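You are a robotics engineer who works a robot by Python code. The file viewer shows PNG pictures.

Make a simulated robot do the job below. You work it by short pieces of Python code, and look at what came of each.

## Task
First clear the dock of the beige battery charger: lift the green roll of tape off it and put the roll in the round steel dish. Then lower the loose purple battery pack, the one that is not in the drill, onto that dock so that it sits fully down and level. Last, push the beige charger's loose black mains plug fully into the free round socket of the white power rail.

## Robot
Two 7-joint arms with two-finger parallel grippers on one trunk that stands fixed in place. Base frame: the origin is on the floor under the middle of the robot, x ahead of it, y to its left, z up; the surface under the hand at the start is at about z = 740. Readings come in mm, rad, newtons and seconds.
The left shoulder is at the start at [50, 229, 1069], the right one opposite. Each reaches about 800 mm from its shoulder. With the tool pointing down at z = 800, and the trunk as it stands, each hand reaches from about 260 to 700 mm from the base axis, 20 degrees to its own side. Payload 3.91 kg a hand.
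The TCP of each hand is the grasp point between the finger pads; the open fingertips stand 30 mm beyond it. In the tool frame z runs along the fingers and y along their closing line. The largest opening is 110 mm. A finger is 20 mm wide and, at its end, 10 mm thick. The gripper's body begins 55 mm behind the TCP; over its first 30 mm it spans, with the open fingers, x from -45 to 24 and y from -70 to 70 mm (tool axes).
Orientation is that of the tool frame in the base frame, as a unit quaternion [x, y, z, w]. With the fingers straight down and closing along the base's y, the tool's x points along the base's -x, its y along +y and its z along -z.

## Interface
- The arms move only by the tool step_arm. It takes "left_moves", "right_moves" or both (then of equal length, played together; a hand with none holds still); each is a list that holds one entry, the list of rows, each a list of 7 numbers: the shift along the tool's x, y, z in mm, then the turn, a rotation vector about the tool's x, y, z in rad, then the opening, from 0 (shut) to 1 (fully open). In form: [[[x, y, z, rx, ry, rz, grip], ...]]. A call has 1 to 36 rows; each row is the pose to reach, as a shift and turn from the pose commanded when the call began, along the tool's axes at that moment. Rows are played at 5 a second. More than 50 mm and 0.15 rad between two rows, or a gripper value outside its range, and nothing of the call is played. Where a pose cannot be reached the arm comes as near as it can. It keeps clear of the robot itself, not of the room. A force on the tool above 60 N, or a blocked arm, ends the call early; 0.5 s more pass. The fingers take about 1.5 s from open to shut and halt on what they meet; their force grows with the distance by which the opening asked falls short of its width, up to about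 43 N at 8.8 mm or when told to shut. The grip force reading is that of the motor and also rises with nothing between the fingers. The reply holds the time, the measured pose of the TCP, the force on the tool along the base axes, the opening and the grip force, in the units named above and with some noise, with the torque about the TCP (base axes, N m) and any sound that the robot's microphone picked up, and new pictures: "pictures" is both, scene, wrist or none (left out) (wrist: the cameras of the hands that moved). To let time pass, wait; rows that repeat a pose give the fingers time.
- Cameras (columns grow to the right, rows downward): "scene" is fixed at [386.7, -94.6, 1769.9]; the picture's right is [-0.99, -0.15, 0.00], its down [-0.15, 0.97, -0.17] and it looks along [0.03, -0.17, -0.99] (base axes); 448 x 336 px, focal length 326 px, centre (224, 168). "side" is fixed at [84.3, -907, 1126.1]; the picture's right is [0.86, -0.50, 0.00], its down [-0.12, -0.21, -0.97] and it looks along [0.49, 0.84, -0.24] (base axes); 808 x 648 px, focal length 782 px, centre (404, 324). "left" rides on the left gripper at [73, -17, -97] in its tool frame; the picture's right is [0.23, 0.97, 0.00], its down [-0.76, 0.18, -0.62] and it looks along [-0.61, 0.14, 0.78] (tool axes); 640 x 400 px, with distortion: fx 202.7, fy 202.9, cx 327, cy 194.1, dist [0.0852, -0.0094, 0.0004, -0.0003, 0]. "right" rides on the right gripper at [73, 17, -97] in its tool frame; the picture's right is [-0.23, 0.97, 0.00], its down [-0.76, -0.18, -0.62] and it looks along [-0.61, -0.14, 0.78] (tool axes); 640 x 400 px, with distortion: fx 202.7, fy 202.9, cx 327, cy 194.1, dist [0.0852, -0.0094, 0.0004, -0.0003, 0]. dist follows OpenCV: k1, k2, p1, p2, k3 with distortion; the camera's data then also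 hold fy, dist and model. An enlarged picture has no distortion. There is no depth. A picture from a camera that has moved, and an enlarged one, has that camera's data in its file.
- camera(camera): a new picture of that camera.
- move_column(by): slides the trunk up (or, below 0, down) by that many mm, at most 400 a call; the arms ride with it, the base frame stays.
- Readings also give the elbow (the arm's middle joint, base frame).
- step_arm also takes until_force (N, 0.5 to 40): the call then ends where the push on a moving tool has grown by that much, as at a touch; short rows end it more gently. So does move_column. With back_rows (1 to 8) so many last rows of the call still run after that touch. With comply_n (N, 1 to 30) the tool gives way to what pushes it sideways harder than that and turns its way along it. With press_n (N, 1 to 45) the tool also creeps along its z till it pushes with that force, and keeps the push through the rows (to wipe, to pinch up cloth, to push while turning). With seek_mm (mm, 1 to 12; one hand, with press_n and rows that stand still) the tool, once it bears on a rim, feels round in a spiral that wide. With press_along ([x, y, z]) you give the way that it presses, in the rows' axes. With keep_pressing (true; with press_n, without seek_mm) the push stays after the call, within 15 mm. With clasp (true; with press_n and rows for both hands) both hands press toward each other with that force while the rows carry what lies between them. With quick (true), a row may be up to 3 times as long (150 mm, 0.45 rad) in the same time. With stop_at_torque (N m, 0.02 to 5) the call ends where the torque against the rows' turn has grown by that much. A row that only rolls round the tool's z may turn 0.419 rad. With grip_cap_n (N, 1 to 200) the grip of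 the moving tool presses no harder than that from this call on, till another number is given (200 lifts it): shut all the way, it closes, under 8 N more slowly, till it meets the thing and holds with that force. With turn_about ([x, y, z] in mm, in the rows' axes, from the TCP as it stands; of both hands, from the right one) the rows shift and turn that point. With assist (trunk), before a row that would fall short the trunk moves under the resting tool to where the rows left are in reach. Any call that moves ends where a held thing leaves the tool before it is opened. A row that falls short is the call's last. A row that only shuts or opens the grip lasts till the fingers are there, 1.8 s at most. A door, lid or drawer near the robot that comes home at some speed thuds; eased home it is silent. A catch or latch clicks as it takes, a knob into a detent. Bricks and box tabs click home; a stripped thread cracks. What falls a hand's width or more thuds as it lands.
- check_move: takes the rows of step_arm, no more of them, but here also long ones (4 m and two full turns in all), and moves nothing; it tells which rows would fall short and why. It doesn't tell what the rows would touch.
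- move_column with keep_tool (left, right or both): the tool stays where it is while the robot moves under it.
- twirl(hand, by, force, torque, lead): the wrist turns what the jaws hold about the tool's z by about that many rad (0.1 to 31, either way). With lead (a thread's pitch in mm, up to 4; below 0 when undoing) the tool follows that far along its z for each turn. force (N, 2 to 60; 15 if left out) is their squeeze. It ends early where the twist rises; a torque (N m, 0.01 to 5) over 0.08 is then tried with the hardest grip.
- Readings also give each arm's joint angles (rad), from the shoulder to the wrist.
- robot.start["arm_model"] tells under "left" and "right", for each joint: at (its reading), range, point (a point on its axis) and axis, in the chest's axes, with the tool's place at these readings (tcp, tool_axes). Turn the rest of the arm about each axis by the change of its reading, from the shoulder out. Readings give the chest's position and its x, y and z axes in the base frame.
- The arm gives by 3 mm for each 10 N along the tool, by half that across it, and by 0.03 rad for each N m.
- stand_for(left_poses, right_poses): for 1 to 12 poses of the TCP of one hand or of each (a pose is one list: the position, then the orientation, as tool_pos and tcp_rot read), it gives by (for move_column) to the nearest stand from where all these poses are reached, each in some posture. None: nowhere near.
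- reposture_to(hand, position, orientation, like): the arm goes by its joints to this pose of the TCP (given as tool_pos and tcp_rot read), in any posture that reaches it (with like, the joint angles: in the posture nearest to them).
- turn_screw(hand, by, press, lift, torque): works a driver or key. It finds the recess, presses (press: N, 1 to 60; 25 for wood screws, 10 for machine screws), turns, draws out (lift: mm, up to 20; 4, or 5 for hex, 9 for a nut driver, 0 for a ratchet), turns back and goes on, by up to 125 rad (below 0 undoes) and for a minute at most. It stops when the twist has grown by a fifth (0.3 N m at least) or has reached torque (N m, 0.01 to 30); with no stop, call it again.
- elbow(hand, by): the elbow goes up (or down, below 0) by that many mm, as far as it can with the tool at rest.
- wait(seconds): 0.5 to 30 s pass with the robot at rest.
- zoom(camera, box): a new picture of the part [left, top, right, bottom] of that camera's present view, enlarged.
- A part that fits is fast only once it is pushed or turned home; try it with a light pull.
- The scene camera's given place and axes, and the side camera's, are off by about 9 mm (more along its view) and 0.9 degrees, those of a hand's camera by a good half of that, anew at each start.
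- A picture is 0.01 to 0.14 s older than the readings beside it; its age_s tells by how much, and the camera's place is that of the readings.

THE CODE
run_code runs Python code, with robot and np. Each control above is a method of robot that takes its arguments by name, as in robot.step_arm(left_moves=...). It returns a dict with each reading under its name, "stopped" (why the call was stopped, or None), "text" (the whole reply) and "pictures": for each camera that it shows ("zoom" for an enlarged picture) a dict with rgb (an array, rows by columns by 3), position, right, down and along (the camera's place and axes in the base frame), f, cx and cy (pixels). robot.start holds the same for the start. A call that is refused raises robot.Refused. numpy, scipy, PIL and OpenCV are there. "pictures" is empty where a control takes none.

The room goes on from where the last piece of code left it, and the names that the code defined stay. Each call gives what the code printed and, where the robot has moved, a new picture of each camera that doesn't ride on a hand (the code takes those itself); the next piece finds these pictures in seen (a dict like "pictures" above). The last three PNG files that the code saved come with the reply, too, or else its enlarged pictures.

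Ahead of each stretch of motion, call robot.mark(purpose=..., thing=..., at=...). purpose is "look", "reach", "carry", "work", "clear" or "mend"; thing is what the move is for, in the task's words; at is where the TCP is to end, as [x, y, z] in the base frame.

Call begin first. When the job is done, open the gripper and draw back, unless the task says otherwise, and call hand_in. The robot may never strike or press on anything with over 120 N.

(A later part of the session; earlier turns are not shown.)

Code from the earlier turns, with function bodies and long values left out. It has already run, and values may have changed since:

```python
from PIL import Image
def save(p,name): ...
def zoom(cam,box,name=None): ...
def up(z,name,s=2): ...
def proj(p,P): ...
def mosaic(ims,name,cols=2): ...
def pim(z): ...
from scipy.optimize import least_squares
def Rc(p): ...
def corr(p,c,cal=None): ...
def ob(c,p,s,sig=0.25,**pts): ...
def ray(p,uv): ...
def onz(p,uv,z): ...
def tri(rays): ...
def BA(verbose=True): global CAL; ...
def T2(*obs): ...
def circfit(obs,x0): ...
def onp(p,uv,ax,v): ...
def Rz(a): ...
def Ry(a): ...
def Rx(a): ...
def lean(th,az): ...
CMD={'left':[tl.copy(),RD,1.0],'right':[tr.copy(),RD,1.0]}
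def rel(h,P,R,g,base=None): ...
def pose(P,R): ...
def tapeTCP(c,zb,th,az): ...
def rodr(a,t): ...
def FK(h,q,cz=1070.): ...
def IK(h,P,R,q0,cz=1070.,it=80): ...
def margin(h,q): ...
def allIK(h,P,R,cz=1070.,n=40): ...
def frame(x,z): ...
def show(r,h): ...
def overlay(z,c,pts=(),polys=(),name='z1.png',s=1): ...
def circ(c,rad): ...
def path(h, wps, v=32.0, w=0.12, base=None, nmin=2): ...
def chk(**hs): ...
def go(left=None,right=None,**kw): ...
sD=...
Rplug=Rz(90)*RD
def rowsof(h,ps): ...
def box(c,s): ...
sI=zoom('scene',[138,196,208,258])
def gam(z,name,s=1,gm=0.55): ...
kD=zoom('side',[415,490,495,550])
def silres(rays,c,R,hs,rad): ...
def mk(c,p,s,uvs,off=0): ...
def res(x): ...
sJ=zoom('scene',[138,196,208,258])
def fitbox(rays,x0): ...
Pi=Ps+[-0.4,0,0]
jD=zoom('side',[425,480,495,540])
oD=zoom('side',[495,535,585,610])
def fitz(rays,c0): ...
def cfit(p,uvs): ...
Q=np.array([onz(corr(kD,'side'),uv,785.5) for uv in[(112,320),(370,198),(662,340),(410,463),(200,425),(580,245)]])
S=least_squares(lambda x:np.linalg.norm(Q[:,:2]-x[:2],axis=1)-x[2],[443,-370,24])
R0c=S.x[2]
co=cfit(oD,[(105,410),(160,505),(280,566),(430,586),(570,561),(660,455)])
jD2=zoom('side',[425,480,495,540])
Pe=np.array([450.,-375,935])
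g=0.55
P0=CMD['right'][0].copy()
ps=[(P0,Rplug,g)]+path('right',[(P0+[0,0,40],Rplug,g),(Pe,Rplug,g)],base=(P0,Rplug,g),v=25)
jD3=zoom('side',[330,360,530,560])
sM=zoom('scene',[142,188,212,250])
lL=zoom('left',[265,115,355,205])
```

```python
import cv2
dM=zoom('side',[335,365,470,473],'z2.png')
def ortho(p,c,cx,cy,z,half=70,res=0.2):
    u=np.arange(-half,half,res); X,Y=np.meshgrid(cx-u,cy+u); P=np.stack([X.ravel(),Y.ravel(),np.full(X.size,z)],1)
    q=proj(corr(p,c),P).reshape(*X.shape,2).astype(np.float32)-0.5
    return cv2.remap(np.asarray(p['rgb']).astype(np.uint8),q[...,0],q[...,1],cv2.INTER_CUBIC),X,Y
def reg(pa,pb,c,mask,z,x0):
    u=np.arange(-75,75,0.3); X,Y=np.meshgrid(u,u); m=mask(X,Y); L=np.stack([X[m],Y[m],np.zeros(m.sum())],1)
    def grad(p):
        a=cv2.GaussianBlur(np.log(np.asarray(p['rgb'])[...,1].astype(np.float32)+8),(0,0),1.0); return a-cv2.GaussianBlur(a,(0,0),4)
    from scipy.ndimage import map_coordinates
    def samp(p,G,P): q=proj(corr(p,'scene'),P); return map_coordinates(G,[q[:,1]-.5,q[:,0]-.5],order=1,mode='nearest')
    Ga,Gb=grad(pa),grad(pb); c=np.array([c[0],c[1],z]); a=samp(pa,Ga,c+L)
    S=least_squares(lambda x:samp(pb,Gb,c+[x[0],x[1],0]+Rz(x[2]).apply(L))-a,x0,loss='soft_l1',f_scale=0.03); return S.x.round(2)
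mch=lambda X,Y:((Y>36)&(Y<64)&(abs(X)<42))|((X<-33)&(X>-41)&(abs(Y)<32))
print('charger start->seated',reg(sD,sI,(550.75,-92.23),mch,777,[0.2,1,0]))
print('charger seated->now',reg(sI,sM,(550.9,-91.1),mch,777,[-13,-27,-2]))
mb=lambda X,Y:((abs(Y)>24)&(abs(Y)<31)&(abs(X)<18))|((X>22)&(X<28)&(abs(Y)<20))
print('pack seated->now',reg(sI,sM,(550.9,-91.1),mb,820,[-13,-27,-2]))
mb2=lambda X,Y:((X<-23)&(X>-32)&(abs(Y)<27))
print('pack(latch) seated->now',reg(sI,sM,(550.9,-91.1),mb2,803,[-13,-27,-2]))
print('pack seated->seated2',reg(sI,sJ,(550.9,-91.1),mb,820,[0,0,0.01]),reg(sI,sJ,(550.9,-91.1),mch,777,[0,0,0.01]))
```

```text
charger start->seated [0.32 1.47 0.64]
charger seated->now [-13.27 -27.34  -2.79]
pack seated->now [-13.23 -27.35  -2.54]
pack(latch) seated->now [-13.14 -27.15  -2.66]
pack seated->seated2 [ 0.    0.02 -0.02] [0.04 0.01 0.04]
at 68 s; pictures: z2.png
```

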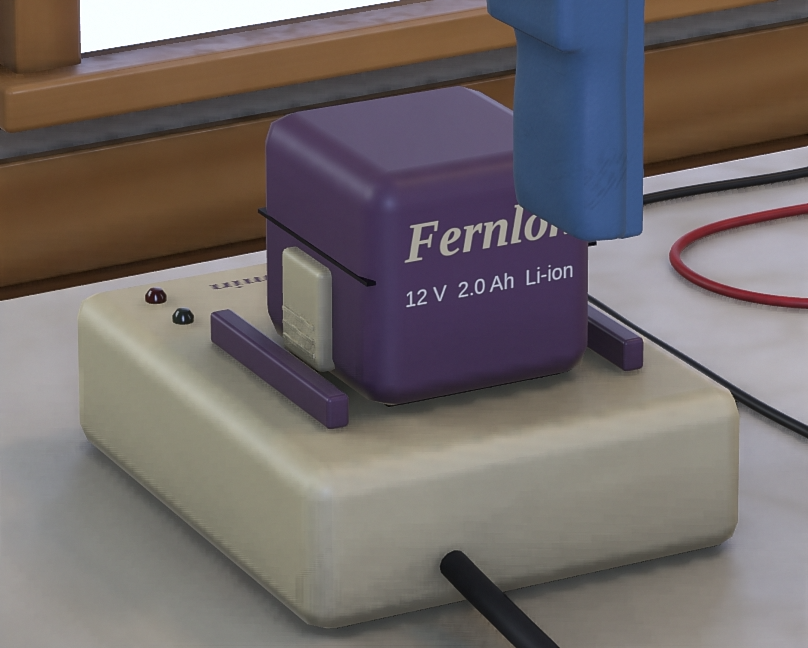

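```python
ims=[]
for i in range(3):
    w=robot.wait(seconds=0.7); print(w['time'],w.get('heard'))
    z=zoom('side',[352,405,380,426]); ims.append(pim(z).resize((404,324)))
mosaic(ims,'z3.png',3)
def orth2(p,c,cx,cy,yaw,z,half=45,res=0.1):
    u=np.arange(-half,half,res); X,Y=np.meshgrid(-u,u); P=Rz(yaw).apply(np.stack([X.ravel(),Y.ravel(),np.zeros(X.size)],1))+[cx,cy,z]
    q=proj(corr(p,c),P).reshape(*X.shape,2).astype(np.float32)-0.5
    a=cv2.remap(np.asarray(p['rgb']).astype(np.uint8),q[...,0],q[...,1],cv2.INTER_CUBIC); return Image.fromarray(((a/255.)**0.6*255).astype(np.uint8))
mosaic([orth2(sI,'scene',551.07,-90.76,0.64,804.8),orth2(sM,'scene',537.8,-118.1,-2.15,804.8)],'z1.png')
dN=zoom('side',[362,375,447,443]); gam(dN,'z2.png',2,0.7)
```

```text
68.2 None
68.9 None
69.6 None
at 70 s; pictures: scene, side, z3.png, z1.png, z2.png
```

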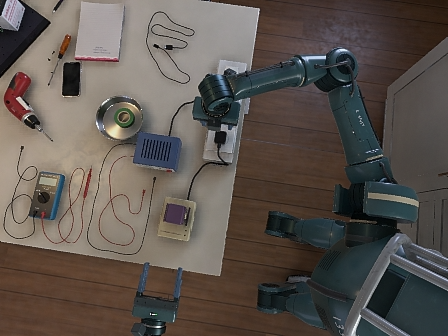

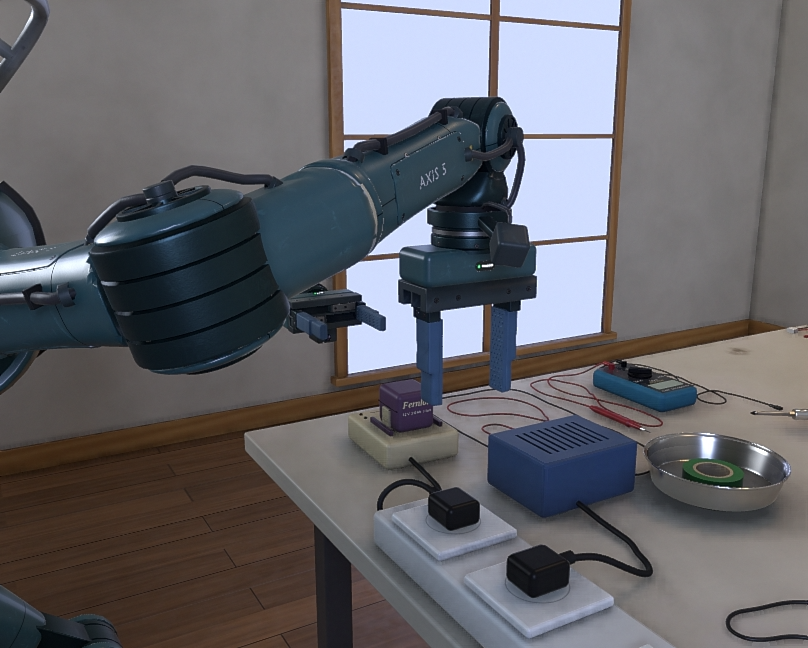

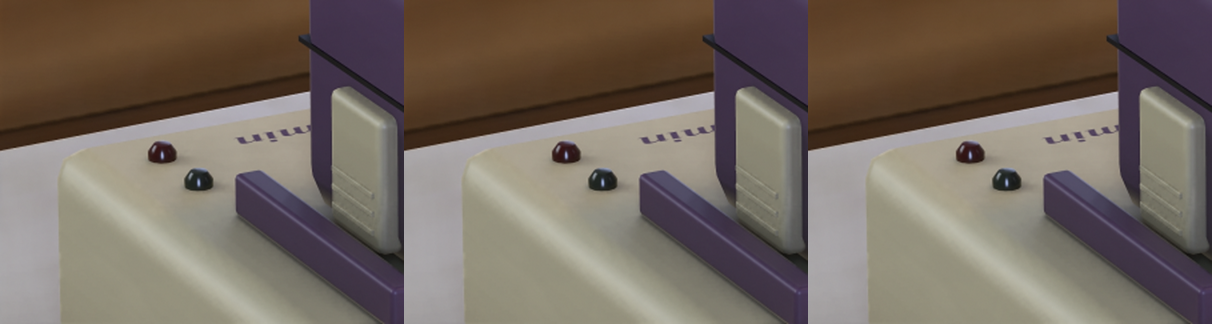

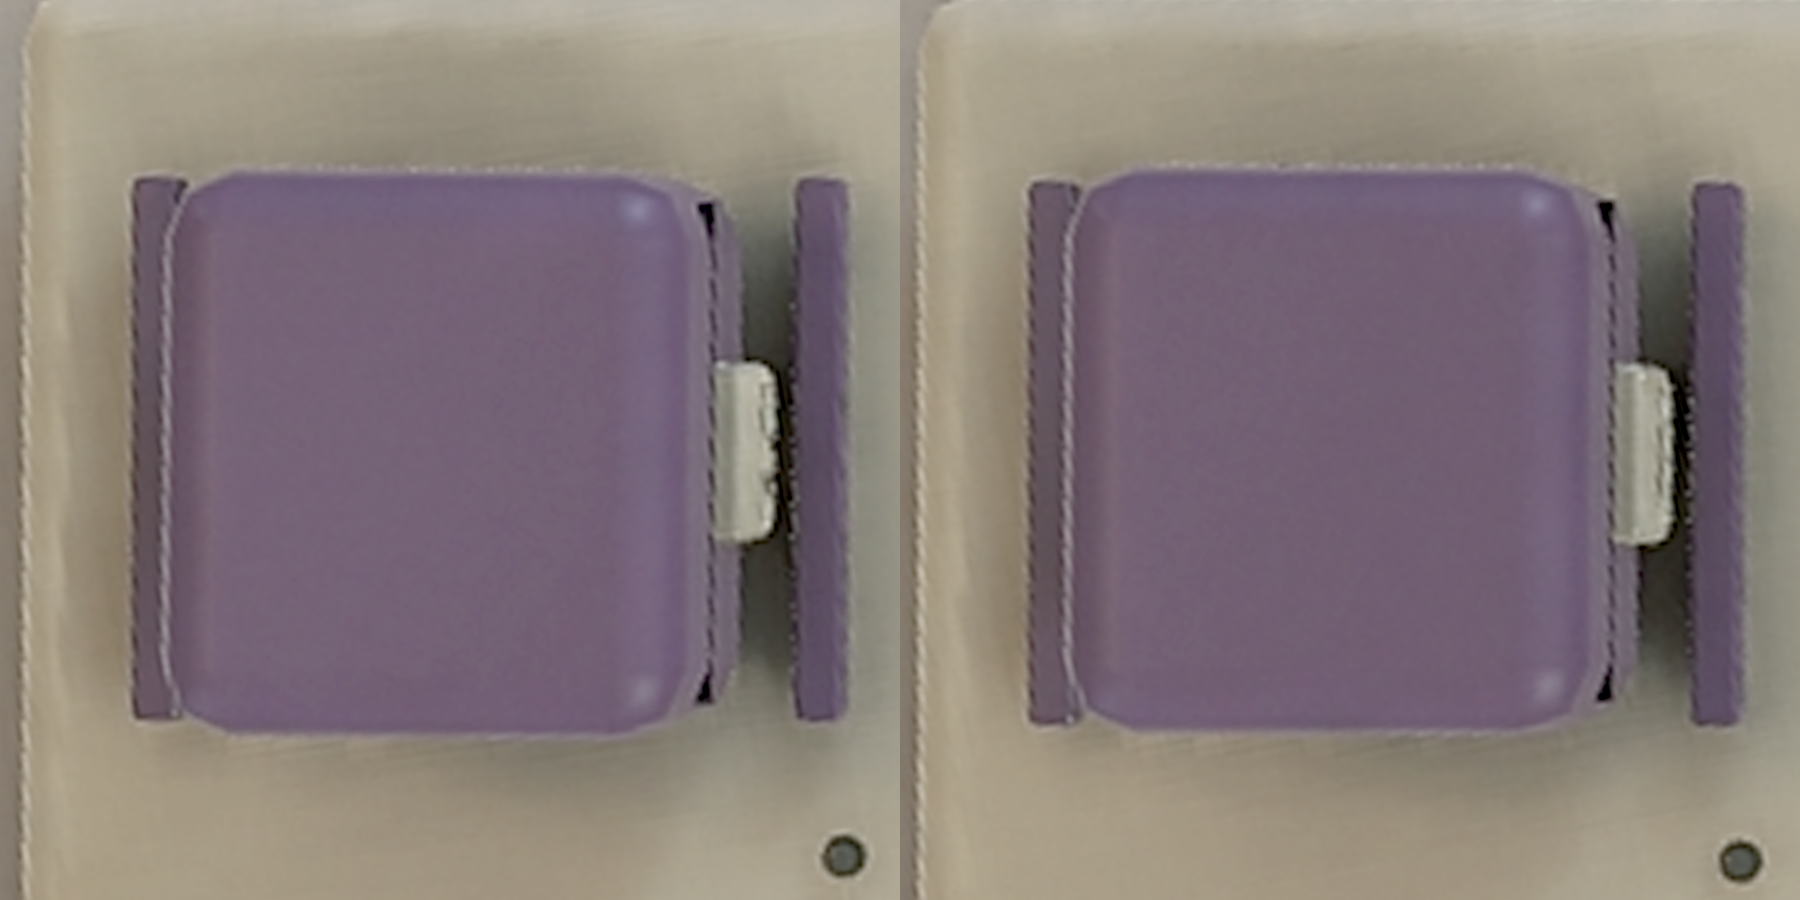

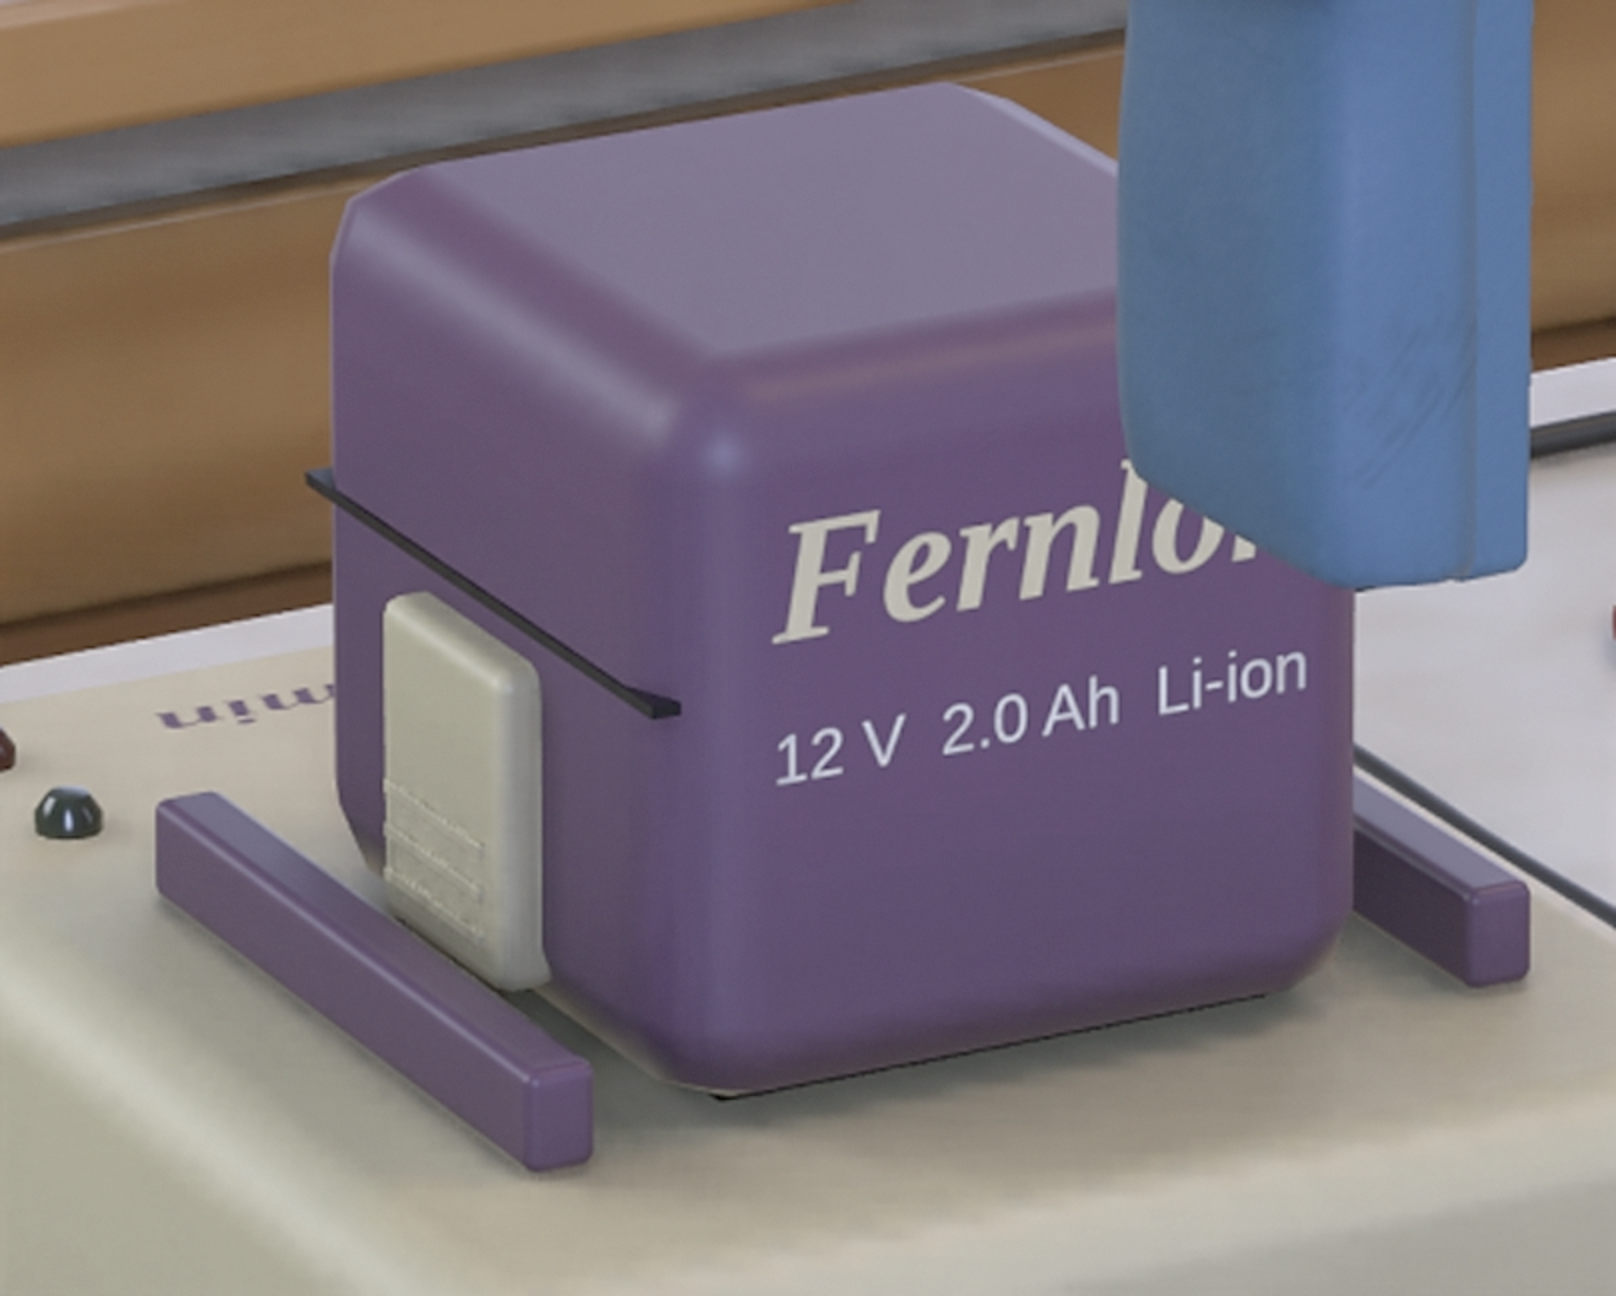

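```python
jD4=zoom('side',[418,478,492,538]); gam(jD4,'z1.png')
lP=zoom('left',[335,85,375,120]); gam(lP,'z2.png',2)
tS=zoom('scene',[85,85,185,180]); up(tS,'z3.png')
```

```text
at 70 s; pictures: z1.png, z2.png, z3.png
```

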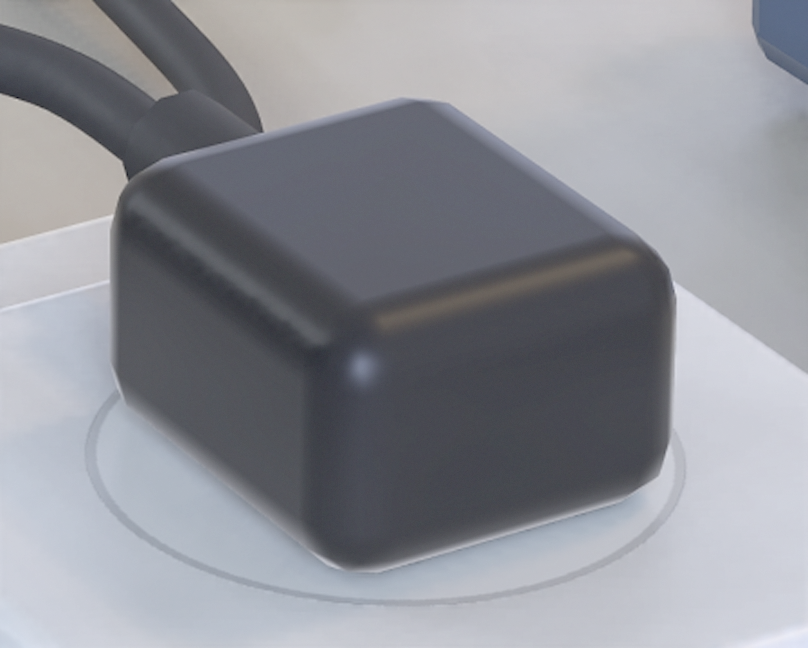

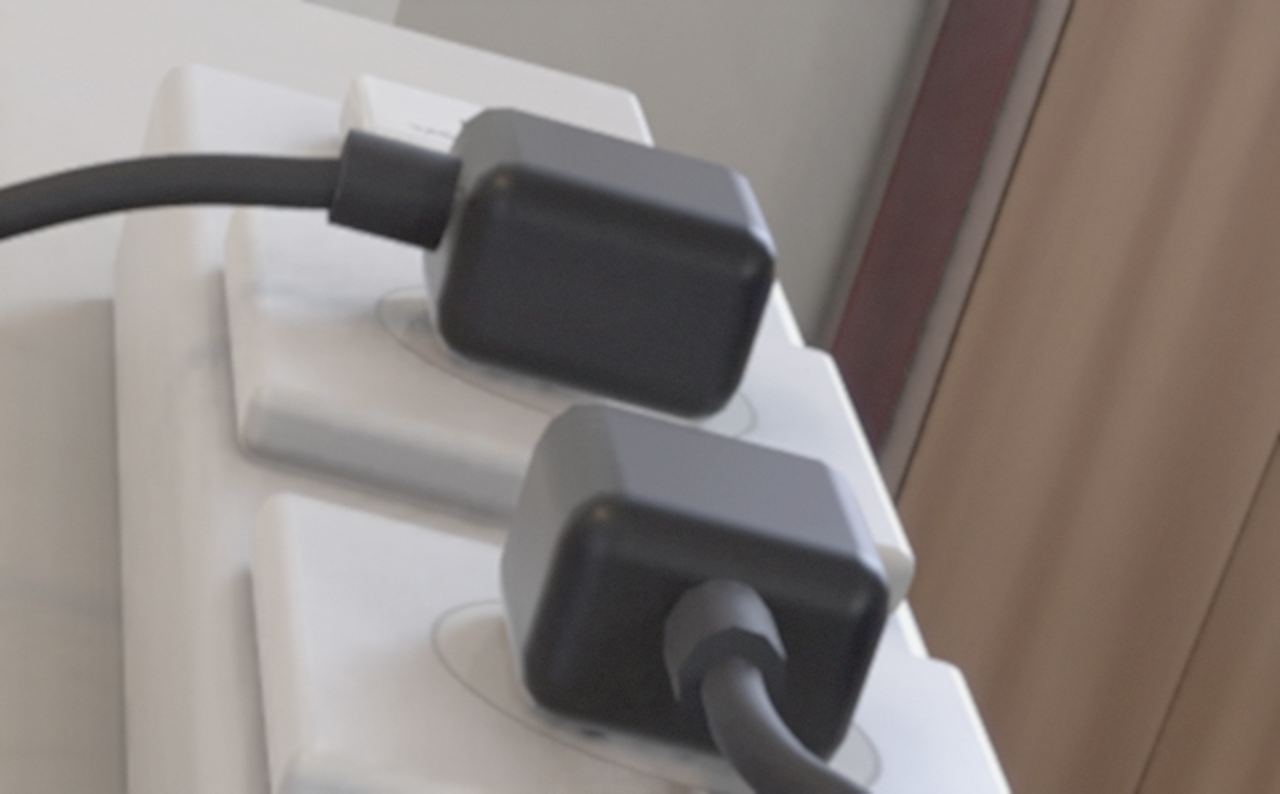

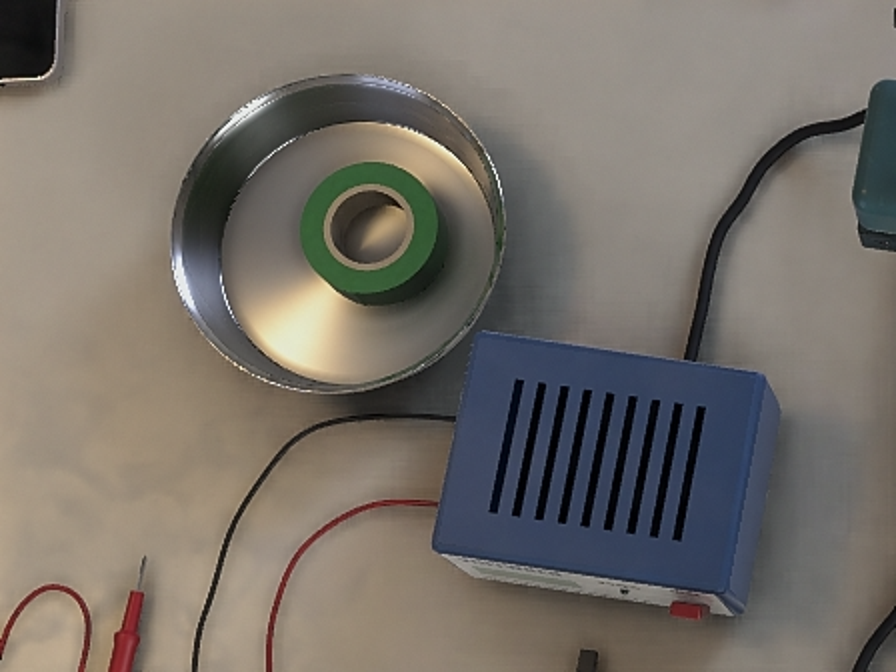

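```python
hs=np.array([17.5,19,11.3]); print('mine',fitz(mk('side',jD4,1,[(111,250),(111,350),(200,150),(370,106),(500,135),(620,222),(676,320),(672,430),(430,561),(590,508),(160,429),(290,533)]),[443.2,-369.54,797]))
```

```text
mine (array([ 443.75, -369.54,  797.2 ]), np.float64(0.65))
at 70 s; pictures: none, as the robot has not moved
```

Request:
hand_in()

```text
Handed in.
```

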